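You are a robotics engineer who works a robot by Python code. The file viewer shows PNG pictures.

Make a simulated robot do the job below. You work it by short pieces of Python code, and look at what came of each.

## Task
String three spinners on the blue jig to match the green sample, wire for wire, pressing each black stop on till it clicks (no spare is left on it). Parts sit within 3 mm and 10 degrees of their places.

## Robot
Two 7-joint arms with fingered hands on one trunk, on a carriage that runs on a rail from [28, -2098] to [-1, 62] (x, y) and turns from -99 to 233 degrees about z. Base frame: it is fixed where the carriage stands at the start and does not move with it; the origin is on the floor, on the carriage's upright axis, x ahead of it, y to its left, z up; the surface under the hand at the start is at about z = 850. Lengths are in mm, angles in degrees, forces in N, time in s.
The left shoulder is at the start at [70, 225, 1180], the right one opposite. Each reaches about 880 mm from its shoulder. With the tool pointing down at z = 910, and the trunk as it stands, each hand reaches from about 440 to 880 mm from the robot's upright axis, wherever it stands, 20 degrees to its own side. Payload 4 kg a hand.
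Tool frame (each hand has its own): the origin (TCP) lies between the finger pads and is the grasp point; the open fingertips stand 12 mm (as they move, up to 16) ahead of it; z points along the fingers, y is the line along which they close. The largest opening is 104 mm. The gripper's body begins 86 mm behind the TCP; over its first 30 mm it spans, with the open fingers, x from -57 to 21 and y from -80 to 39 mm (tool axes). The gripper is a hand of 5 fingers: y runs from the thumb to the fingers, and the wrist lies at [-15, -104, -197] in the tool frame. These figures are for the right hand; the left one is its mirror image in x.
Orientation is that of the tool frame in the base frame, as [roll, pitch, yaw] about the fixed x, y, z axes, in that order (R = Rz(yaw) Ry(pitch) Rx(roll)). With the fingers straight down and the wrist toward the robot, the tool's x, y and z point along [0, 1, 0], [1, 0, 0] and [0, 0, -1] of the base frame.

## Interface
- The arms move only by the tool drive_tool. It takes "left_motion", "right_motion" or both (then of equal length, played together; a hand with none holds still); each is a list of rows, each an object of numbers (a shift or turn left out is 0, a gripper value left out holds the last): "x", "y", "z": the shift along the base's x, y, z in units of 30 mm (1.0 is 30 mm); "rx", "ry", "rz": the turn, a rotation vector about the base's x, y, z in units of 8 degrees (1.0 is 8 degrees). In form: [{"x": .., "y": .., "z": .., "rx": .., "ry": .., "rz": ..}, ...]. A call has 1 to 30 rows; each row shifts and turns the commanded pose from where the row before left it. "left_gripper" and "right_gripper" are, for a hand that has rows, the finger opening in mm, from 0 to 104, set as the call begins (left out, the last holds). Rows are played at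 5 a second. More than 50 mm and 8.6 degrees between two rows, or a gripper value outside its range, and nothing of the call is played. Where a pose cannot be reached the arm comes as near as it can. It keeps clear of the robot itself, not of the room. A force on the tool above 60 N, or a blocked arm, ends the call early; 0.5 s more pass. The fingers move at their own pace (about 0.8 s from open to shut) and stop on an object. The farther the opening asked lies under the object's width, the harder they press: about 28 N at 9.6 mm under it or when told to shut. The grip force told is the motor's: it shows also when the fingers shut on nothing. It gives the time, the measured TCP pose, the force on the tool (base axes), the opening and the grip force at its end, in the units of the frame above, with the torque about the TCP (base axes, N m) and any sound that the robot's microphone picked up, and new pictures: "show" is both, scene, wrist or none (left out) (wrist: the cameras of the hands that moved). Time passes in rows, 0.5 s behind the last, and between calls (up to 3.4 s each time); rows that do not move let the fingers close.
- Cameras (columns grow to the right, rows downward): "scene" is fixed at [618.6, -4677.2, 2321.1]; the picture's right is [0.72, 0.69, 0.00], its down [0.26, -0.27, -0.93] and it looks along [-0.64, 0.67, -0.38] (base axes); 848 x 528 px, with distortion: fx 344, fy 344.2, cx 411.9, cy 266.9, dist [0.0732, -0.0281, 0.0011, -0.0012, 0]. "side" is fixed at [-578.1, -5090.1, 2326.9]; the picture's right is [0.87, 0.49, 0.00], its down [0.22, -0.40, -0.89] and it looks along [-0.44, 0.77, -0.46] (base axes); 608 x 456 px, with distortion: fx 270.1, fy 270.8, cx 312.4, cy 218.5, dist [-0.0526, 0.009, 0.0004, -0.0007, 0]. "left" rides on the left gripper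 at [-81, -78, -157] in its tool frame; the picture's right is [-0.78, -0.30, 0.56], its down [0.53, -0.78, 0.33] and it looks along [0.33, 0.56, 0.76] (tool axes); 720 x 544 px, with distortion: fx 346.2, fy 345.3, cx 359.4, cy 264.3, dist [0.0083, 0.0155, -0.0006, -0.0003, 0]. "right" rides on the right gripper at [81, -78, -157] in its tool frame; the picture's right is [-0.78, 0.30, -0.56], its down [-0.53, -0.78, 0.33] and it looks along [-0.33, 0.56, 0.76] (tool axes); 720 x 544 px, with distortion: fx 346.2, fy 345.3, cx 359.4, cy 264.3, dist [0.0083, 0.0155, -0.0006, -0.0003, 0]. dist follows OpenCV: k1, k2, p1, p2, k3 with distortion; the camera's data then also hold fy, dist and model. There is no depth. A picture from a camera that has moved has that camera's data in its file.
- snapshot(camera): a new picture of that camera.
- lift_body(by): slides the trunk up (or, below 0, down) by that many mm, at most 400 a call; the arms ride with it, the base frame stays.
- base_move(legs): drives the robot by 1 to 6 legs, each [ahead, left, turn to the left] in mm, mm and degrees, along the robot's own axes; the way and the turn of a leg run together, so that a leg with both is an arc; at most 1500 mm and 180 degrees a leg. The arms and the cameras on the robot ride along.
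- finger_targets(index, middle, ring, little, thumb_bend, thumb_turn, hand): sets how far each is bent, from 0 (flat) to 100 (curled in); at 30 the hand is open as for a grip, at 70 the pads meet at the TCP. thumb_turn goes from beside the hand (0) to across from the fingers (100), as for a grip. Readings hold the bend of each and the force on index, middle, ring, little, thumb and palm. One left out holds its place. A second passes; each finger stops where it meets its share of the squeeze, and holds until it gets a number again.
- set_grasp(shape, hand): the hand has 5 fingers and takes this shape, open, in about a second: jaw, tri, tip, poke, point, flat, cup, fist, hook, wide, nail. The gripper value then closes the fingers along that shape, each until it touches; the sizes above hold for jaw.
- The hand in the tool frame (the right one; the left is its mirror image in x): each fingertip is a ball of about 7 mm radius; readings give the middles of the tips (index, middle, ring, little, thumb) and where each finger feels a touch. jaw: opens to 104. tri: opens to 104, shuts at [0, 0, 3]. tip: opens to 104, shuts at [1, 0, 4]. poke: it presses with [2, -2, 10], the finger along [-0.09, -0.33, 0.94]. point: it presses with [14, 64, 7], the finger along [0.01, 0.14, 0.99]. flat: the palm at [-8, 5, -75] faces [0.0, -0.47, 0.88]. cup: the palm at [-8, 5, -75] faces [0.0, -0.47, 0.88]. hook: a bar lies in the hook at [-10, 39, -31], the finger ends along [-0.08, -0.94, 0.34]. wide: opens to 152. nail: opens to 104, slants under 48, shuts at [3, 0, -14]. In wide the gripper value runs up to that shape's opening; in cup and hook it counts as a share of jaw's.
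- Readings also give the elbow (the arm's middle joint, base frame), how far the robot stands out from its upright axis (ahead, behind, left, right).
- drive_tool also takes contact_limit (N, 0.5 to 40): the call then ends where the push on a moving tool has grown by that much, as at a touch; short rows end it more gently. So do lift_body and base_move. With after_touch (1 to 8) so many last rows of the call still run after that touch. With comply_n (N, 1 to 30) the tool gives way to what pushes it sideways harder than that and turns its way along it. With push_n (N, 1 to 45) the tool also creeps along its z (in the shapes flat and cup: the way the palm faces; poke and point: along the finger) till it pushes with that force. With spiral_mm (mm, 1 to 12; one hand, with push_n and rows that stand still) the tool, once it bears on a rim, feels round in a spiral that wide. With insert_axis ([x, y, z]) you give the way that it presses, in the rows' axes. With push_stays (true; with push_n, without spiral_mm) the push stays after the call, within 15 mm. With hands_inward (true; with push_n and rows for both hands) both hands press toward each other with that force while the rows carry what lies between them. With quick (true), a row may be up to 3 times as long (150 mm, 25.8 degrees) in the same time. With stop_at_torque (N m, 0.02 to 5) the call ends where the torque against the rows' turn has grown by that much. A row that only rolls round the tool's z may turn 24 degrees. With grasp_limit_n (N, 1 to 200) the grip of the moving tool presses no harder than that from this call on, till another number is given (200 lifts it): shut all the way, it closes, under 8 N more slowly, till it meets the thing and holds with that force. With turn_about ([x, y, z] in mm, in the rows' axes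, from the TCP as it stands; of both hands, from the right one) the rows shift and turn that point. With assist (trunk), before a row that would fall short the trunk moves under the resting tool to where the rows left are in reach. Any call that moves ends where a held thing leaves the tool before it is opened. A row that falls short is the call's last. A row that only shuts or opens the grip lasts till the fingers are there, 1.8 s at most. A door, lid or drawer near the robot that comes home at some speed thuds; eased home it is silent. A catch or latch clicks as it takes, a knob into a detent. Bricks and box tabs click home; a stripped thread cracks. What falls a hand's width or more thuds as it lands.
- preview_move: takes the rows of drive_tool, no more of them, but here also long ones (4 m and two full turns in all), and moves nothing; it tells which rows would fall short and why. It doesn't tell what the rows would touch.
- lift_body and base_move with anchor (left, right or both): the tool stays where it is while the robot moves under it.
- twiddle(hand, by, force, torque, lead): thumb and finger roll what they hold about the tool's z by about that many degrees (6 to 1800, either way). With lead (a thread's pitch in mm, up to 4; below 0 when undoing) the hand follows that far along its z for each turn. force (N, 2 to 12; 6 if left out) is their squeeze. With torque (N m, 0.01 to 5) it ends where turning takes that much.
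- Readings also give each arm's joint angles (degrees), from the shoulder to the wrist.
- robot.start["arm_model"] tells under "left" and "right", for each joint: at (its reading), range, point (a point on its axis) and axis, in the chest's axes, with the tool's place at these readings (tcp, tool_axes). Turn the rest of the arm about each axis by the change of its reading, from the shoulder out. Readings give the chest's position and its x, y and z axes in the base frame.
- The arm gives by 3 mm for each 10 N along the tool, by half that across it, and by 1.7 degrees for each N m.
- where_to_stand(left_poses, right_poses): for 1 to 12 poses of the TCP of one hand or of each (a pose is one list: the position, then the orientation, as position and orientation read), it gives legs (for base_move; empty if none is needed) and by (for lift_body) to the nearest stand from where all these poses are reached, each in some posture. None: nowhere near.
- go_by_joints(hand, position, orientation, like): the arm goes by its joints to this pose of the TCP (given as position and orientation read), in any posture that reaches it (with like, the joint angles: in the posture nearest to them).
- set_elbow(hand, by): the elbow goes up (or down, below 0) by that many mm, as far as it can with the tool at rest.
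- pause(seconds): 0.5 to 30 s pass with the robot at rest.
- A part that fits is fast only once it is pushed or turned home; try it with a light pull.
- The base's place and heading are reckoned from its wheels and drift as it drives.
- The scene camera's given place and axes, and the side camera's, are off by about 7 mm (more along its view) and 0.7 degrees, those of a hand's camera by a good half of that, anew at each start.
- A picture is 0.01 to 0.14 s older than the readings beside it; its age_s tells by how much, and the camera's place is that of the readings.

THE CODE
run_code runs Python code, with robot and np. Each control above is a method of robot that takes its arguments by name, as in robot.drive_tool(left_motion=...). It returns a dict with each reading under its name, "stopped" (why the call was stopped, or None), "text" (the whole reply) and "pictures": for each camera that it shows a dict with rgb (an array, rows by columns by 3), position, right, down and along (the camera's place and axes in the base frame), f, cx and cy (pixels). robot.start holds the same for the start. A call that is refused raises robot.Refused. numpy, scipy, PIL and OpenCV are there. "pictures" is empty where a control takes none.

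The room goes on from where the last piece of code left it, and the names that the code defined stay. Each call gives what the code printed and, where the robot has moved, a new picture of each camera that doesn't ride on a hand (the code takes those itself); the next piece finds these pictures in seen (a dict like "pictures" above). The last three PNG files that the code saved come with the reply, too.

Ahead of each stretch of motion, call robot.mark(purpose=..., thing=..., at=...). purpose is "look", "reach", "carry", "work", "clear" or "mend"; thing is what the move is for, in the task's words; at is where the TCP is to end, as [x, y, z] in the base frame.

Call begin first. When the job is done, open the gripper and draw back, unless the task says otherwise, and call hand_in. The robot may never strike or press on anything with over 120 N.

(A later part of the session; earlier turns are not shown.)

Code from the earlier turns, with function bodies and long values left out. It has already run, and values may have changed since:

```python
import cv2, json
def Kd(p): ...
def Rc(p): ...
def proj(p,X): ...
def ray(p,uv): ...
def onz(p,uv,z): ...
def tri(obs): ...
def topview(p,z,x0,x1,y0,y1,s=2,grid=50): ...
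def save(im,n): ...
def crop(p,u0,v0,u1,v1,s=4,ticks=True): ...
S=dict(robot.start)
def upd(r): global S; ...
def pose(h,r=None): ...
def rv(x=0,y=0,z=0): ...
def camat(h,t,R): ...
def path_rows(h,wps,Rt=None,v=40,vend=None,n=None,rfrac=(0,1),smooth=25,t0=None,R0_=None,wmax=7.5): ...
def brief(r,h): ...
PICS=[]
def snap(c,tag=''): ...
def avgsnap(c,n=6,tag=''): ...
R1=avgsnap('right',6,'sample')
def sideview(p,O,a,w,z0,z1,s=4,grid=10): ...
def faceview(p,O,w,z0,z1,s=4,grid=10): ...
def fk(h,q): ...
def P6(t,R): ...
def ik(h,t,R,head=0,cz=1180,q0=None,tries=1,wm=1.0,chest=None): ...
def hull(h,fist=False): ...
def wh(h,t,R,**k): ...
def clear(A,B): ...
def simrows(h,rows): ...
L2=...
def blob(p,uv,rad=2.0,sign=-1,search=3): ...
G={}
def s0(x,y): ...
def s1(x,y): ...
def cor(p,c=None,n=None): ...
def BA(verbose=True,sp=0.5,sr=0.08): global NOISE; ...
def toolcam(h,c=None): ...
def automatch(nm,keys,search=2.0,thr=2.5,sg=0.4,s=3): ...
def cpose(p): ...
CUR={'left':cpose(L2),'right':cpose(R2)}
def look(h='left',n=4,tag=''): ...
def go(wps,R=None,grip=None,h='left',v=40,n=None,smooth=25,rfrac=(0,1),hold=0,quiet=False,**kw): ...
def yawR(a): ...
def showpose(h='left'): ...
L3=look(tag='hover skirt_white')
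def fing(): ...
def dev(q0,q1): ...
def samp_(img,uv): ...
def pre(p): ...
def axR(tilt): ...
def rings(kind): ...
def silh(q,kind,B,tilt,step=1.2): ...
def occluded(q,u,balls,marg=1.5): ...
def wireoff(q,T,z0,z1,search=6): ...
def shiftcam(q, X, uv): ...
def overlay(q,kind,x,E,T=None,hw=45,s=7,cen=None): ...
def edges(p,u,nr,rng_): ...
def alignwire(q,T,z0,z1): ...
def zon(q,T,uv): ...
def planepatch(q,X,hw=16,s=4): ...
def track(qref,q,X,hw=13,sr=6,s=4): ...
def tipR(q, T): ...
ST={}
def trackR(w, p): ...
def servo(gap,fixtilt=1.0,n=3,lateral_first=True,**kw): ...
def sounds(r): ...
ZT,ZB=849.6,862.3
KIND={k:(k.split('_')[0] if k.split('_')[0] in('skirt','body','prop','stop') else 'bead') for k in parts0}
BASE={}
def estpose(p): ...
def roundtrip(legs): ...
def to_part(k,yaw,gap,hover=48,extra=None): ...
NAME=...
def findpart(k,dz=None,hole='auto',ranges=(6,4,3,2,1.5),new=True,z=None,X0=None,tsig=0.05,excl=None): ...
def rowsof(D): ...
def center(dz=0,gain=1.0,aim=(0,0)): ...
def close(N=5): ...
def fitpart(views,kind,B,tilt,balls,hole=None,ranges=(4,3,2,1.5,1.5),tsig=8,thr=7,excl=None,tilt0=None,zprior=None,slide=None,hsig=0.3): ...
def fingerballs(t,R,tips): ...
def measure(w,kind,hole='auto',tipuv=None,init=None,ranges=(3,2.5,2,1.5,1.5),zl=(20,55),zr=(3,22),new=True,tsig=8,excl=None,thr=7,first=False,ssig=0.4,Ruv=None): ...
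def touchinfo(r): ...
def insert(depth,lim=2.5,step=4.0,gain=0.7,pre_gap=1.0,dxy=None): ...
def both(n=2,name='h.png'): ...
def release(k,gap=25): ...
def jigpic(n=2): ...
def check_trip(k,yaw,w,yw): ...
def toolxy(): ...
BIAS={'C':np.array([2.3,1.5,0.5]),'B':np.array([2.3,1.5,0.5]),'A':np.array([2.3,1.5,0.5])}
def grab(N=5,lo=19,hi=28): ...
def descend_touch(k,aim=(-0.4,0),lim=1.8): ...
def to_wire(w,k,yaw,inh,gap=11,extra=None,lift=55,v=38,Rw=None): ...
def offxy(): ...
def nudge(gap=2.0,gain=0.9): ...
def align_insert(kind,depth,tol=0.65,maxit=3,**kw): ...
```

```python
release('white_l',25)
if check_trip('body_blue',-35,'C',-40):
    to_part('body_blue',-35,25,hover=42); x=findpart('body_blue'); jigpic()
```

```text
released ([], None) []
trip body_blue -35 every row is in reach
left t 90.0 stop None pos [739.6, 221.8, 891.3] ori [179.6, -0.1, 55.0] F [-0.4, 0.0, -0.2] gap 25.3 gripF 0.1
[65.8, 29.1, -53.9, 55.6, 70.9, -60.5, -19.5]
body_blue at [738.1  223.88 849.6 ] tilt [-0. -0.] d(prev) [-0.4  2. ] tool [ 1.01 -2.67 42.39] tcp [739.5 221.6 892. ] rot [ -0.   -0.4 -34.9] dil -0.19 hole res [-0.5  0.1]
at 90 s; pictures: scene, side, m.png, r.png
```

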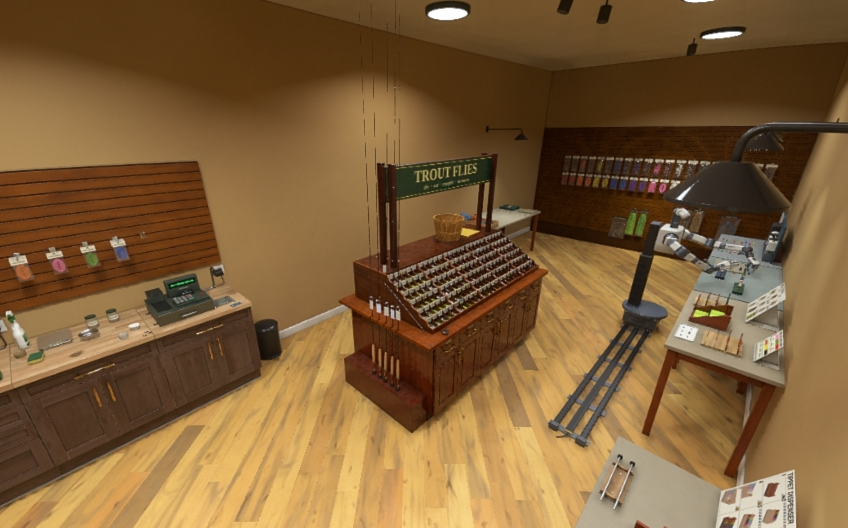

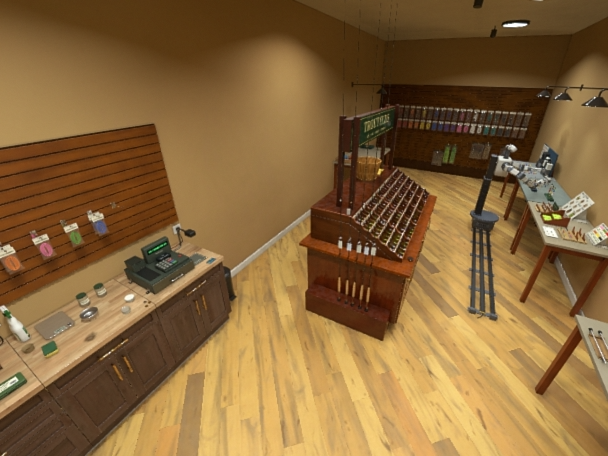

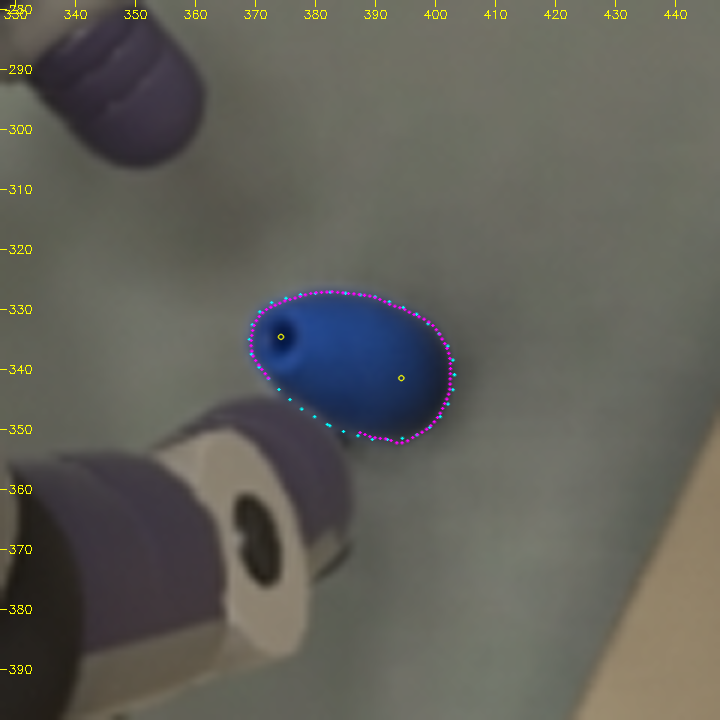

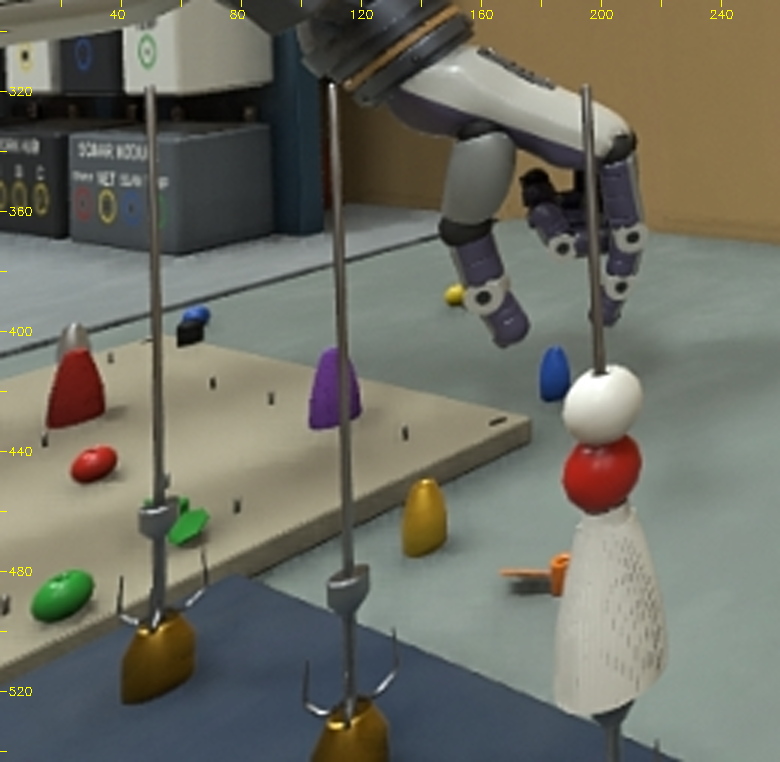

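```python
def descend(k,h,aim=(-0.4,0)):
    t,R=CUR['left']; X=ST['fx'][:3].copy(); BASE[k]=X.copy(); d=(X-t-R.apply([aim[0],aim[1],0]))[:2]; dz=t[2]-(X[2]+h)
    D=[[d[0]/2,d[1]/2,-dz*f] for f in(.18,.27)]+[[0,0,-dz*f] for f in(.27,.19,.09)]
    r=upd(robot.drive_tool(left_motion=rowsof(D),contact_limit=3)); print(touchinfo(r),r['left_position'],r.get('left_touch')); fing(); return r
descend('body_blue',14); x=findpart('body_blue')
```

```text
([], None) [737.3, 224.6, 862.4] None
tips [0.2, 20.2, 3.9] [0.1, -20.4, 2.8] fF [0.1, 0.0, 0.0, 0.0, 0.1, 0.1] gap 25.3 gripF 0.1 F [0.0, -0.4, -0.1]
body_blue at [738.22 223.4  849.6 ] tilt [-0. -0.] d(prev) [ 0.1 -0.5] tool [-0.55  1.37 13.53] tcp [737.3 224.7 863.1] rot [ -0.   -0.4 -35.1] dil -0.09 hole res [-1.3 -0.2]
at 92 s; pictures: scene, side, m.png
```

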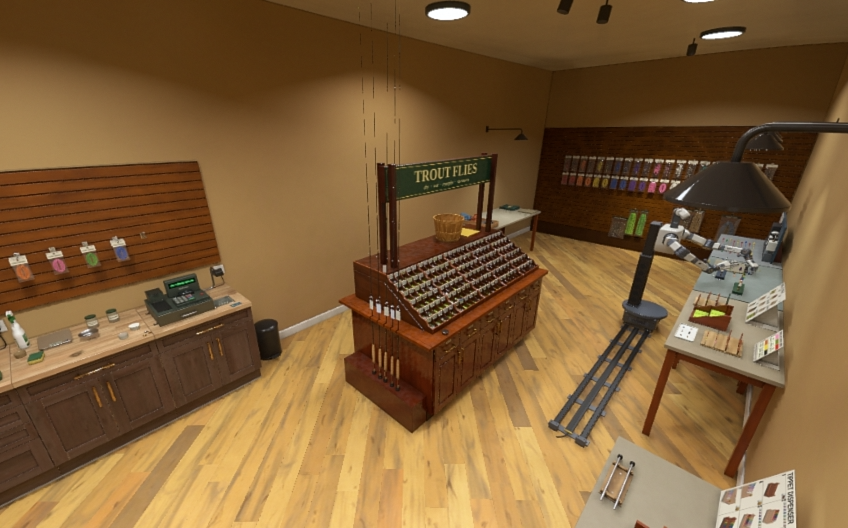

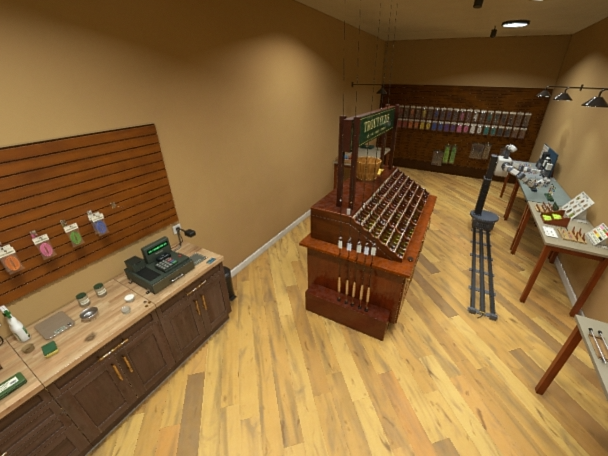

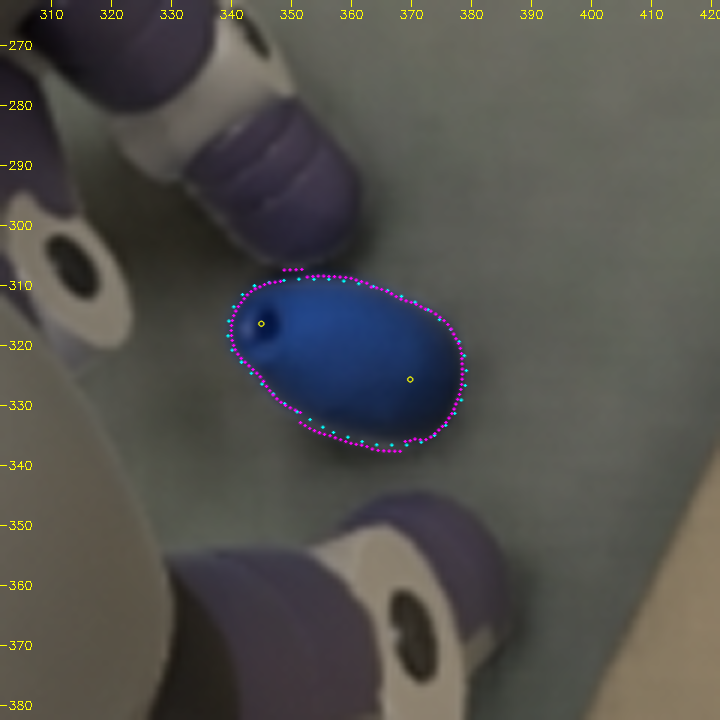

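```python
def grab(N=4,lo=18,hi=28,aim=(-0.4,-0.3),gain=0.85,push=None,shift=True):
    pb=ST['pL']; t,R=CUR['left']; d=gain*(ST['fx'][:3]-(t+R.apply([aim[0],aim[1],0]))); d[2]=0
    if np.linalg.norm(d)<0.5 or not shift: d[:]=0
    kw=dict(push_n=push) if push else {}
    r=upd(robot.drive_tool(left_motion=rowsof([d]+[[0,0,0]]*4),left_gripper=0,grasp_limit_n=N,**kw)); fing(); print('touch',r.get('left_touch'),'t',r['clock'])
    p=look('left',2); ST['pheld']=p; CUR['left']=estpose(p)
    save(np.hstack([crop(pb,325,285,405,365,7),crop(p,325,285,405,365,7)]),'g.png')
    tp=S['left_fingertips']; sp=tp[0][1]-tp[4][1]; mid=(tp[0][1]+tp[4][1])/2; f=S['left_finger forces']
    ok=lo<sp<hi and abs(mid+1)<2.5 and min(f[0],f[4])>0.5*N
    print('span',round(sp,1),'mid',round(mid,1),'ok',ok); return ok
ok=grab(4)
```

```text
tips [-1.1, 11.2, 3.8] [0.5, -13.6, 3.5] fF [2.7, 0.0, 0.0, 0.1, 2.8, 0.1] gap 10.3 gripF 4.1 F [0.0, 0.1, 0.2]
touch [[0.7, 4.8, 4.3], None, None, None, [-1.0, -8.0, 3.3]] t 93.2
span 24.8 mid -1.2 ok True
at 93 s; pictures: scene, side, g.png
```

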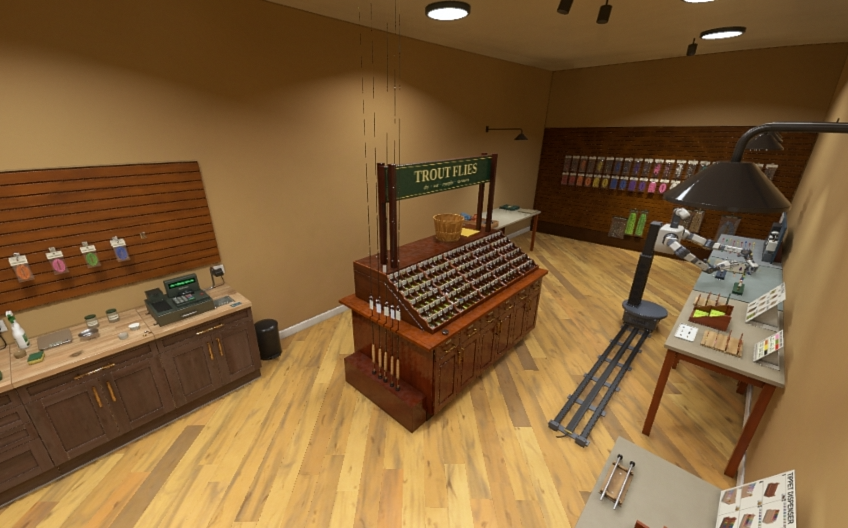

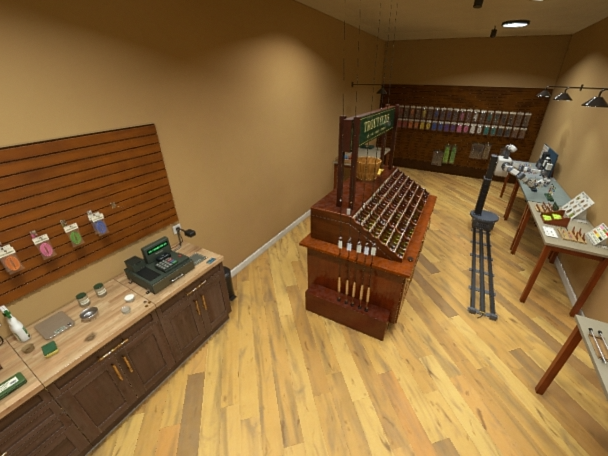

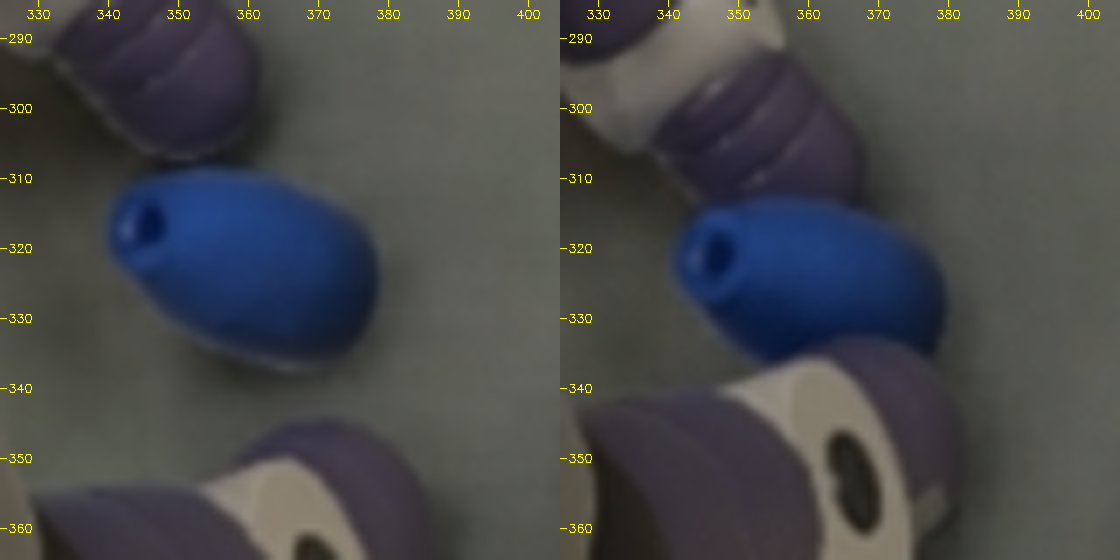

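```python
BIAS={k:np.array([1.0,1.7,1.2]) for k in 'ABC'}
if to_wire('C','body_blue',-40,[-0.4,-1.0,13.6],lift=90): x=measure('C','body',hole=None,ranges=(5,4,3,2,1.5))
```

```text
left t 97.1 stop None pos [541.6, -91.0, 1059.9] ori [-179.9, 0.2, 50.2] F [0.1, -0.2, -0.6] gap 8.5 gripF 3.6
{'left_touch': [[-0.1, 4.9, 4.2], None, None, None, [-0.5, -7.6, 2.7]]}
[79.7, 10.8, -63.5, 95.6, 58.5, -85.7, 36.3]
tips [0.0, 9.4, 4.0] [0.5, -13.6, 3.5] fF [3.1, 0.0, 0.0, 0.1, 3.1, 0.0] gap 8.5 gripF 3.6 F [0.1, -0.2, -0.6]
off [-1.64  1.2  10.92] tilt [-0.5 -2.5] sd [0.14 0.12 0.06 0.48 0.54] dil,slide [ 0.05 -0.02 -0.16] inhand [-0.2 -1.9 12.7] | Rshift [-0.11 -0.1 ] -0.04 L 0.97 0.41 hole res None
at 97 s; pictures: scene, side, m.png
```

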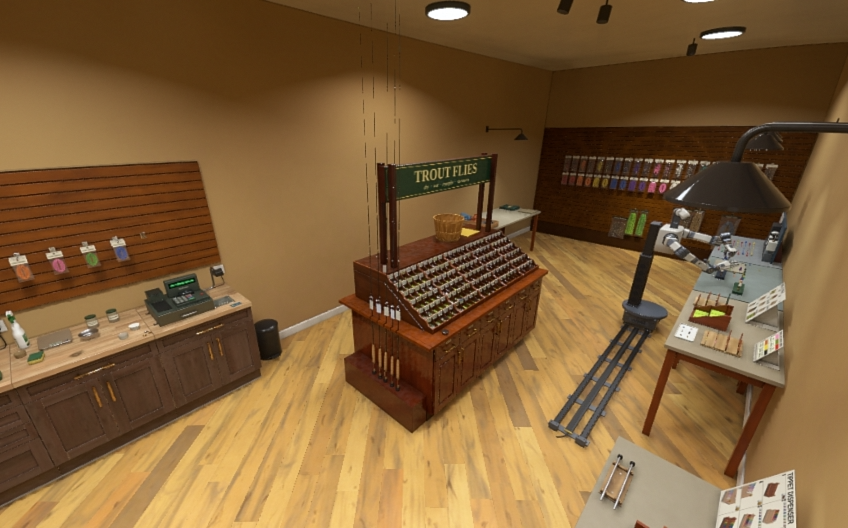

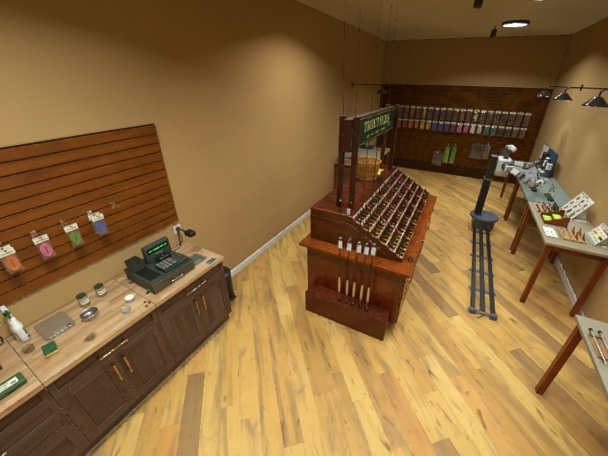

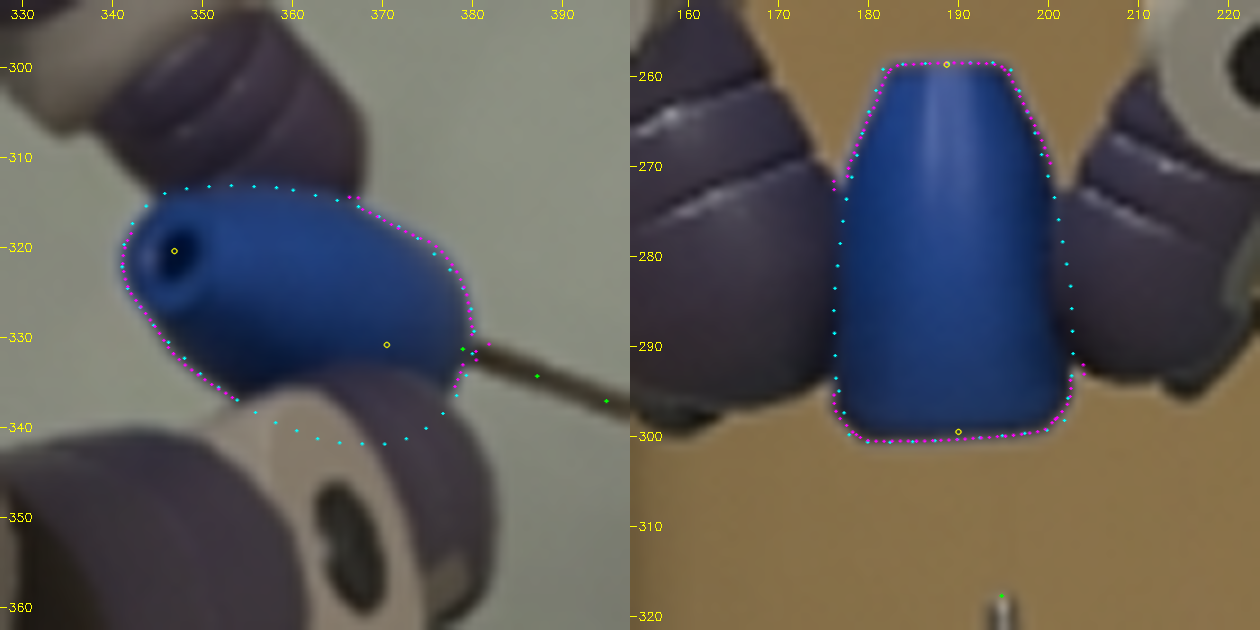

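```python
r=servo(2.5,fixtilt=0.8); x=measure('C','body',hole=None)
r=align_insert('body',27,hole=None)
```

```text
left t 98.0 stop None pos [543.0, -92.1, 1052.1] ori [179.3, 1.9, 50.2] F [0.2, -0.7, -0.4] gap 8.5 gripF 4.2
{'left_touch': [[0.3, 5.4, 4.1], None, None, None, [-0.5, -8.0, 2.8]]}
off [0.47 0.62 3.2 ] tilt [-0.3 -0.7] sd [0.14 0.12 0.06 0.48 0.54] dil,slide [ 0.06 -0.02  0.26] inhand [ 0.  -1.7 13. ] | Rshift [-0.23 -0.02] 0.1 L 0.97 0.42 hole res None
off [-0.39 -0.37  2.53] tilt [-0.3 -0.6] sd [0.14 0.12 0.06 0.49 0.54] dil,slide [ 0.05 -0.05  0.12] inhand [-0.  -1.7 13. ] | Rshift [-0.11 -0.05] 0.01 L 0.97 0.24 hole res None
left t 101.0 stop None pos [542.9, -91.5, 1023.1] ori [179.3, 1.9, 50.1] F [0.4, 1.0, 0.2] gap 10.2 gripF 4.2
([], None)
tips [0.0, 9.4, 4.0] [-2.2, -14.3, 2.2] fF [3.2, 0.1, 0.0, 0.0, 3.2, 0.0] gap 10.2 gripF 4.2 F [0.4, 1.0, 0.2]
at 101 s; pictures: scene, side, m.png, h.png
```

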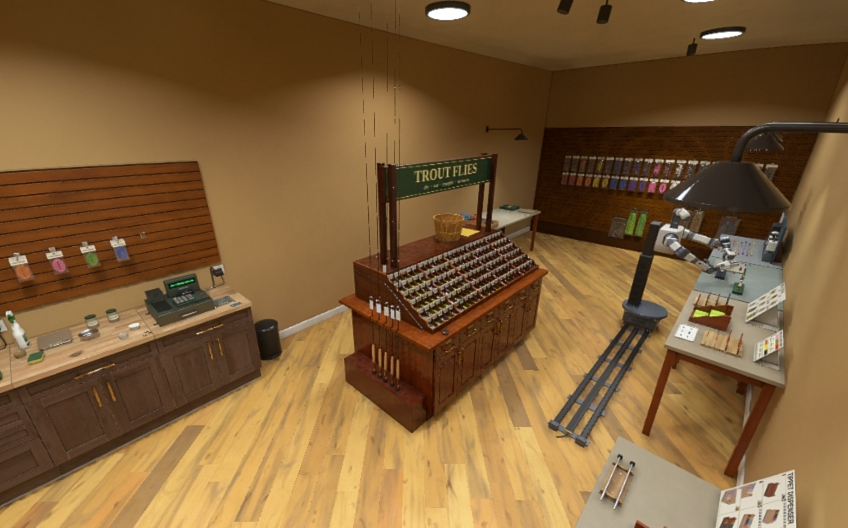

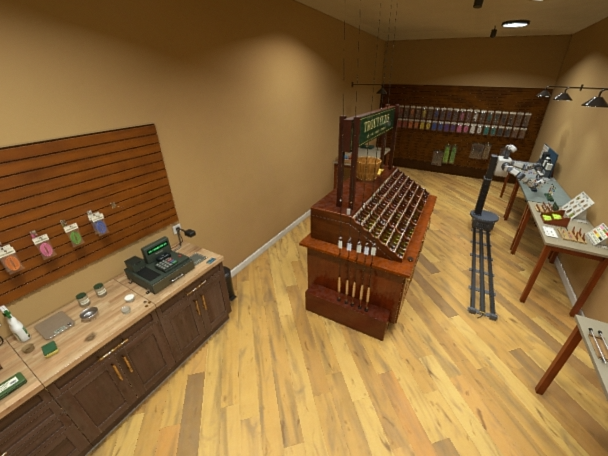

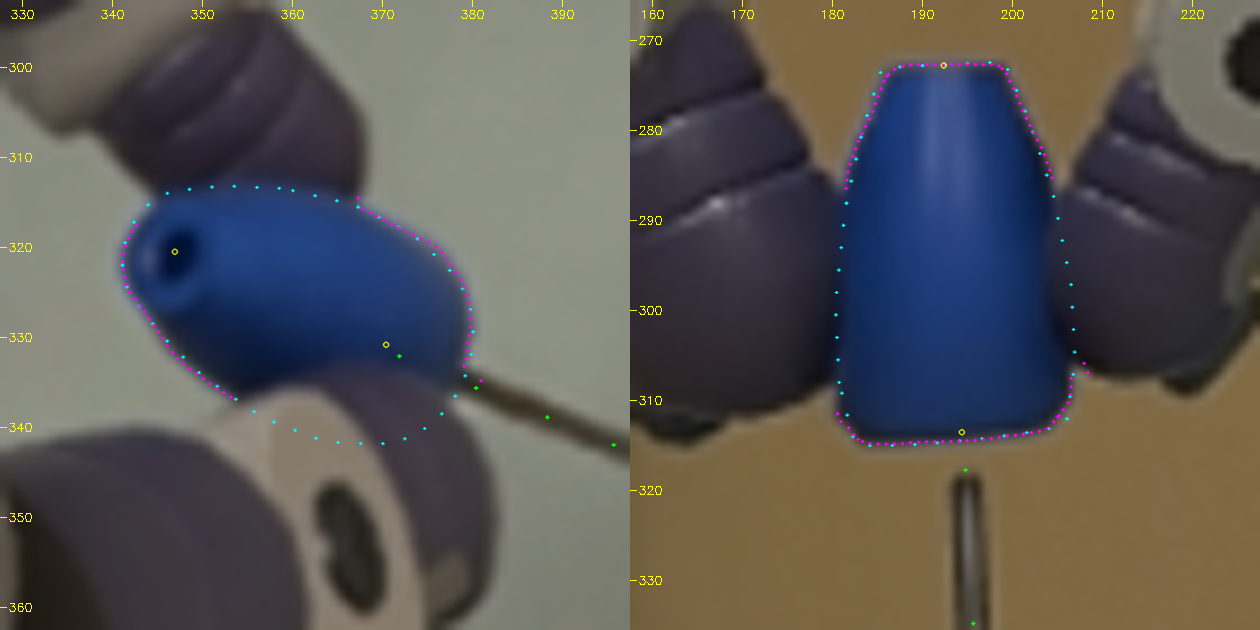

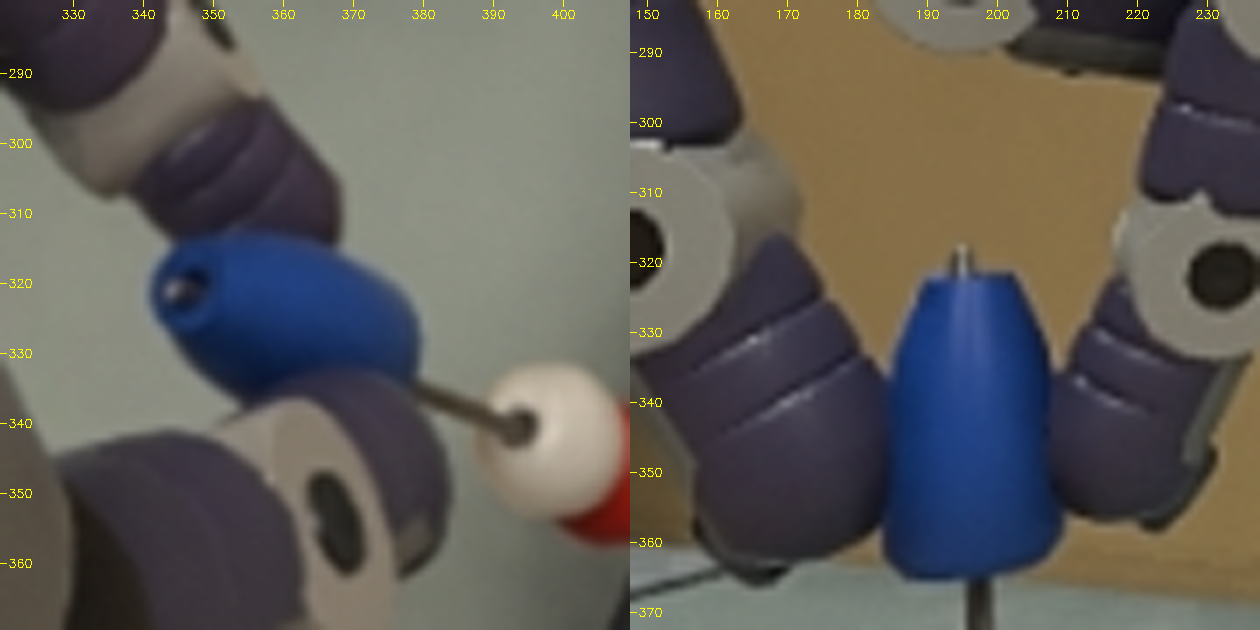

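```python
release('body_blue',20)
qs=cor(R1)
ST0=np.array([onz(qs,uv,886) for uv in [(35,201),(144.5,259),(231.5,305.5)]]); print(ST0.round(1))
for T_,hub,tips in zip(ST0,[(74,66),(202,154.5),(298.5,222)],[[(34.5,37),(113,90)],[(169,138),(232.5,166.5)],[(278,217.5),(318.5,227.5)]]):
    z=zon(qs,T_,hub); a=[onz(qs,u,z[0])-T_ for u in tips]
    print(np.round(z,1),[(round(np.hypot(*v[:2]),1),round(np.degrees(np.arctan2(v[1],v[0])))) for v in a])
save(np.hstack([topview(qs,1010,T_[0]-40,T_[0]+40,T_[1]-40,T_[1]+40,5,grid=20) for T_ in ST0]),'s.png')
ims=[topview(cor(L3,n=NOISE['L3']),ZB+4.8,555,630,190,265,6,grid=20),topview(cor(L2,n=NOISE['L2']),ZT+4.8,599,674,29,104,6,grid=20),topview(cor(L2,n=NOISE['L2']),ZB+4.8,469,544,340,415,6,grid=20)]
save(np.hstack(ims),'l.png'); jigpic()
```

```text
released ([], None) []
[[ 688.7 -251.5  886. ]
 [ 690.1 -340.8  886. ]
 [ 691.9 -429.8  886. ]]
[1.0128e+03 3.0000e-01] [(np.float64(23.4), 87), (np.float64(22.0), -80)]
[1.0127e+03 9.0000e-01] [(np.float64(24.1), 110), (np.float64(23.7), -58)]
[1011.5    1.4] [(np.float64(22.6), 126), (np.float64(21.9), -53)]
at 102 s; pictures: scene, side, s.png, l.png, r.png
```

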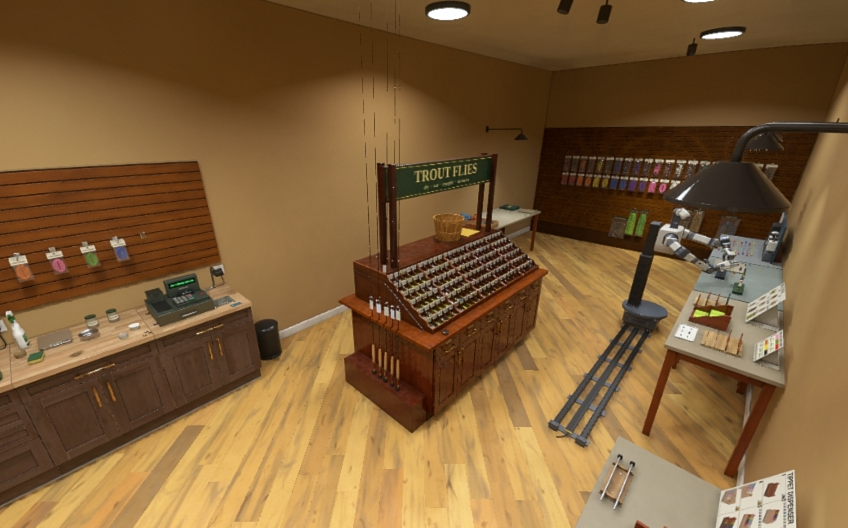

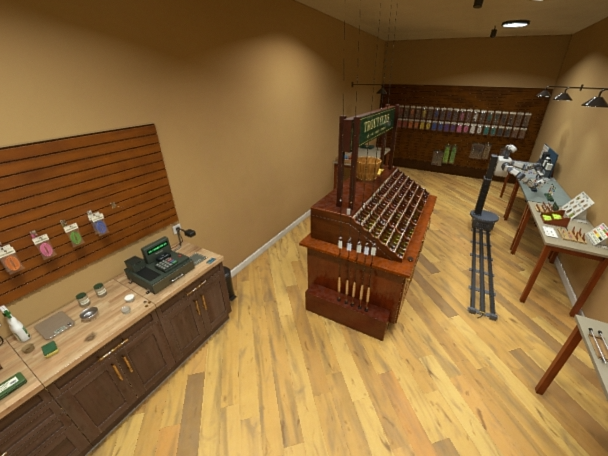

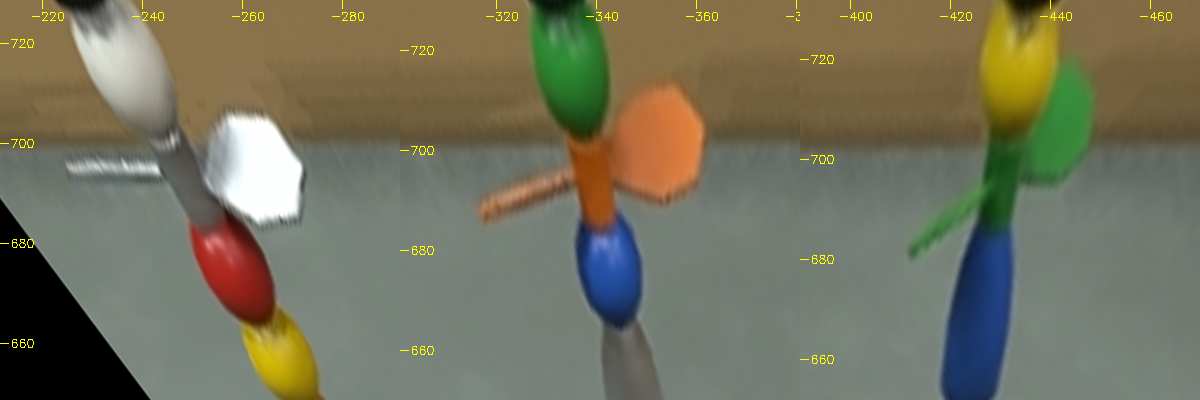

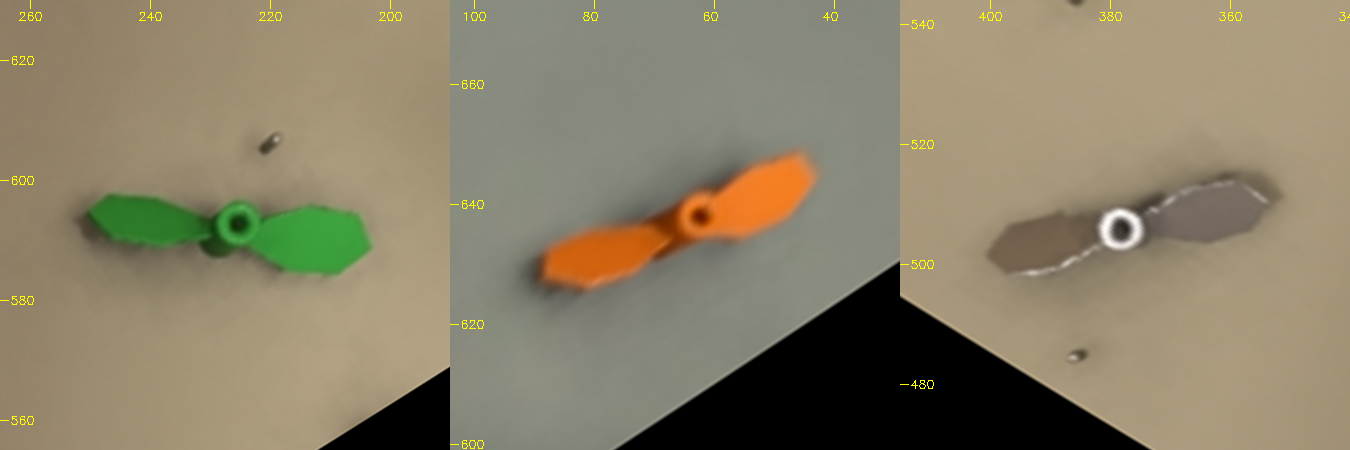

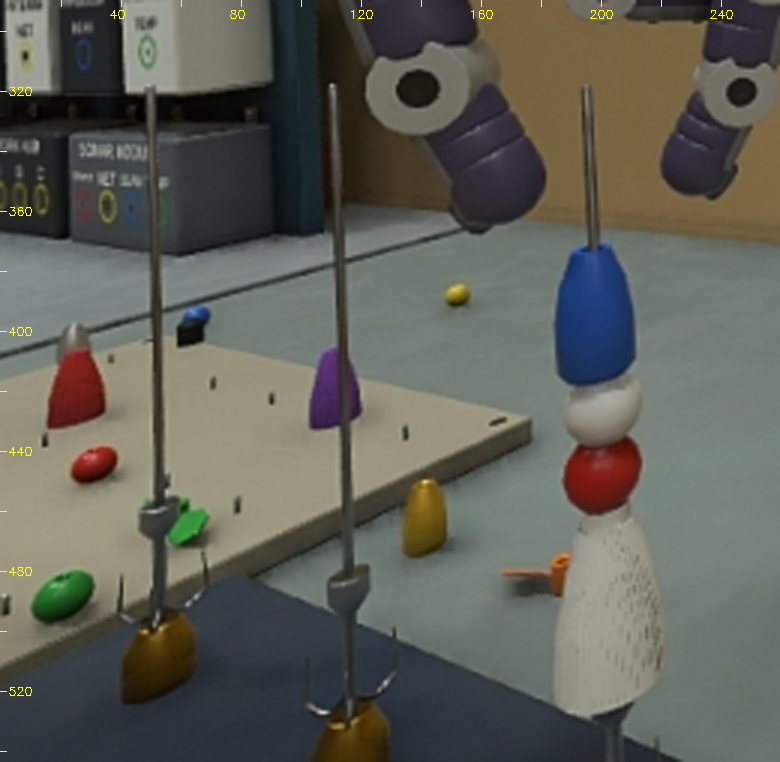

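```python
p=look('left',1); CUR['left']=estpose(p)
print(check_trip('prop_green',10,'C',50),check_trip('prop_green',10,'C',35))
for yw in (20,35,50):
    q,e,mg,el=ik('left',G['tipC']+[0,0,0],yawR(yw),q0=S['left_joint angles']); print(yw,q.round(),round(e,1),round(mg),el.round(),
      round(clear(wh('left',G['tipC']+[0,0,-15],yawR(yw),fist=True),wh('right',*CUR['right']))))
```

```text
trip prop_green 10 every row is in reach
trip prop_green 10 every row is in reach
True True
20 [ 115.   -3. -108.   88.   80.  -84.  110.] 0.0 20 [ 381.  190. 1315.] 73
35 [ 116.   -8. -110.   81.   87.  -90.  120.] 0.0 15 [ 374.  159. 1320.] 70
50 [ 115.  -12. -111.   73.   93.  -97.  129.] 0.0 11 [ 371.  134. 1310.] 63
at 102 s; pictures: scene, side
```

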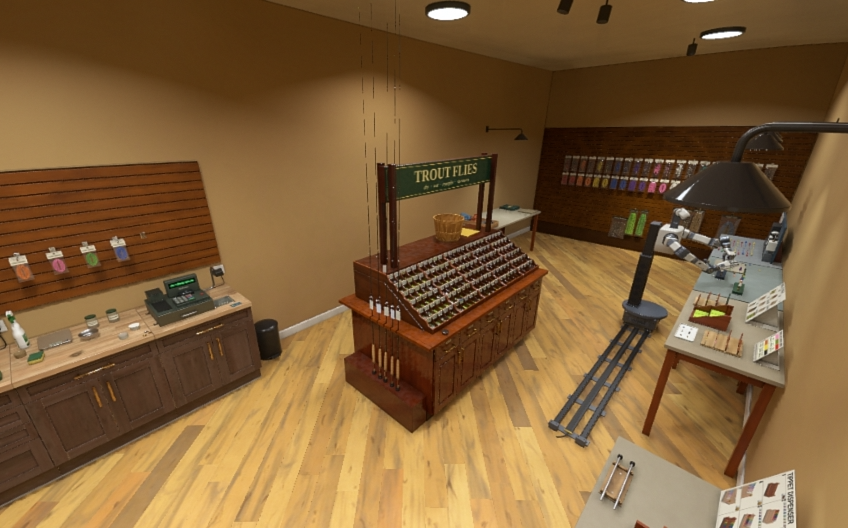

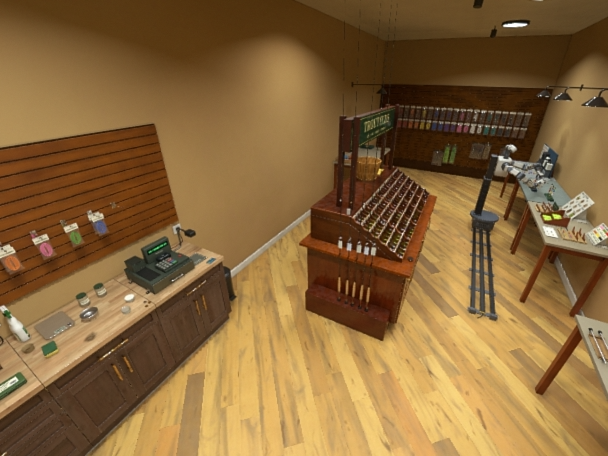

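```python
cands=[p for p in PICS if p['cam']=='right' and p['S']['left_position'][0]>700]
p=cands[0]; q=cor(p); t,R=pose('left',p['S']); im=crop(p,0,150,280,430,4)
for X,rad in (([-81,-78,-157],25),([15,-104,-197],45)):
    W=t+R.apply(X); uv=proj(q,W)[0]; print(uv); cv2.circle(im,(int((uv[0]+.5)*4),int((uv[1]-150+.5)*4)),int(4*rad*346/np.dot(W-q['position'],q['along'])),(0,255,0),1)
save(im,'r.png')
```

```text
[103.17331414 297.07636869]
[ 94.49939242 268.62572835]
at 102 s; pictures: r.png
```

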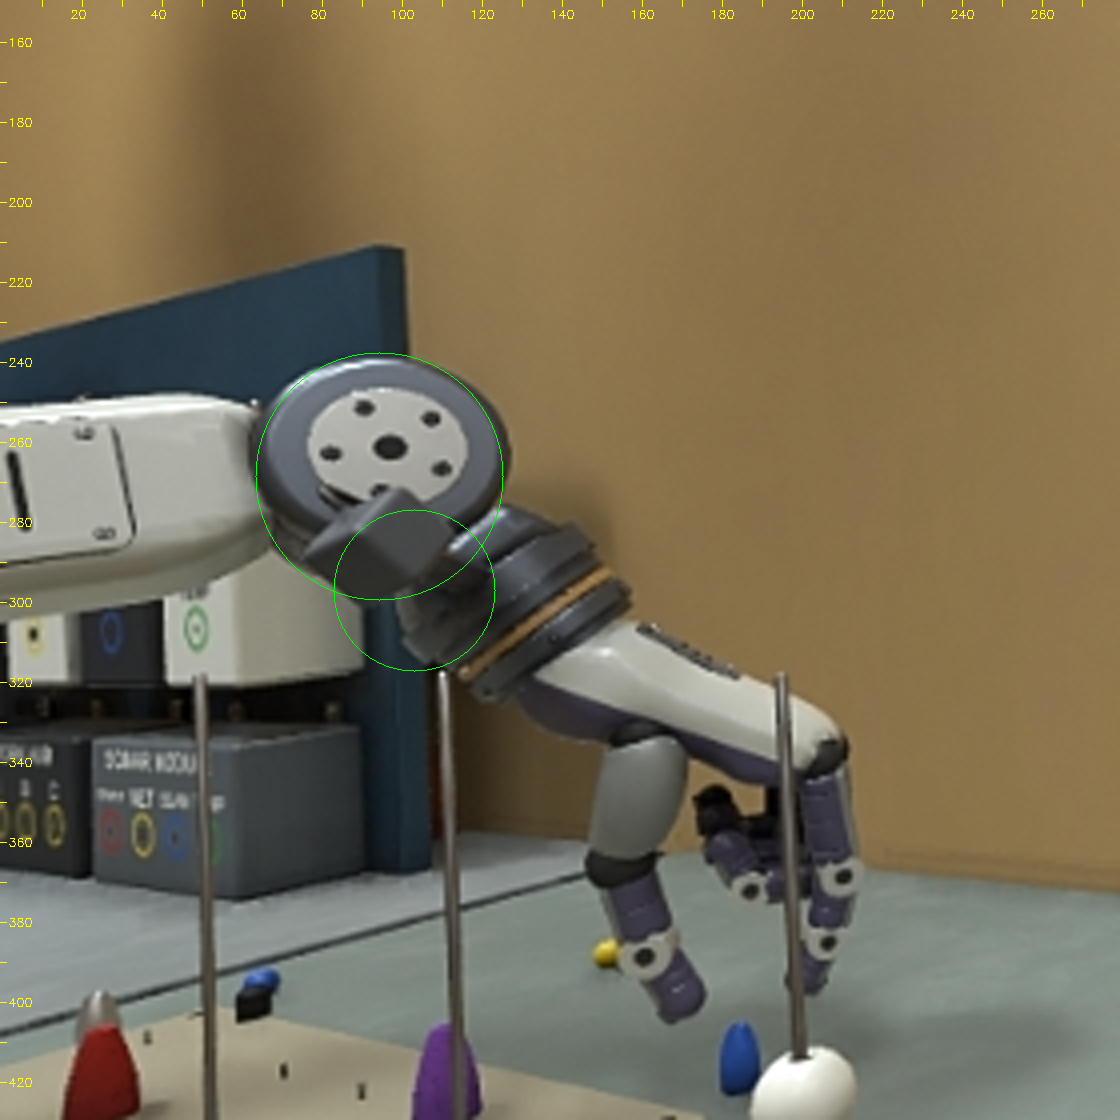

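```python
to_part('prop_green',7,18,hover=28); 
ST['pL']=look(n=6,tag='prop_green'); p=ST['pL']; t,R=estpose(p); CUR['left']=(t,R); q=cor(p); q['position']=t+R.apply(toolcam('left')['position'])
hole,c=blob(p,proj(q,BASE['prop_green']+[0,0,9.5])[0],rad=3,search=7); X=onz(q,hole,ZB+9.5); print(hole,X,R.inv().apply(X-t))
save(np.hstack([crop(p,320,270,440,390,6),topview(q,ZB+4.8,X[0]-36,X[0]+36,X[1]-36,X[1]+36,10,grid=10)]),'m.png'); jigpic()
```

```text
left t 105.7 stop None pos [591.1, 227.2, 890.3] ori [179.8, 0.4, 97.1] F [0.4, 0.1, 0.5] gap 17.7 gripF 0.0
[56.1, 48.5, -61.9, 107.0, 37.8, -77.8, 60.2]
[371.8125 329.9375] [592.11211722 228.09718711 871.8       ] [ 1.76269136  1.04110961 18.87286649]
at 106 s; pictures: scene, side, m.png, r.png
```

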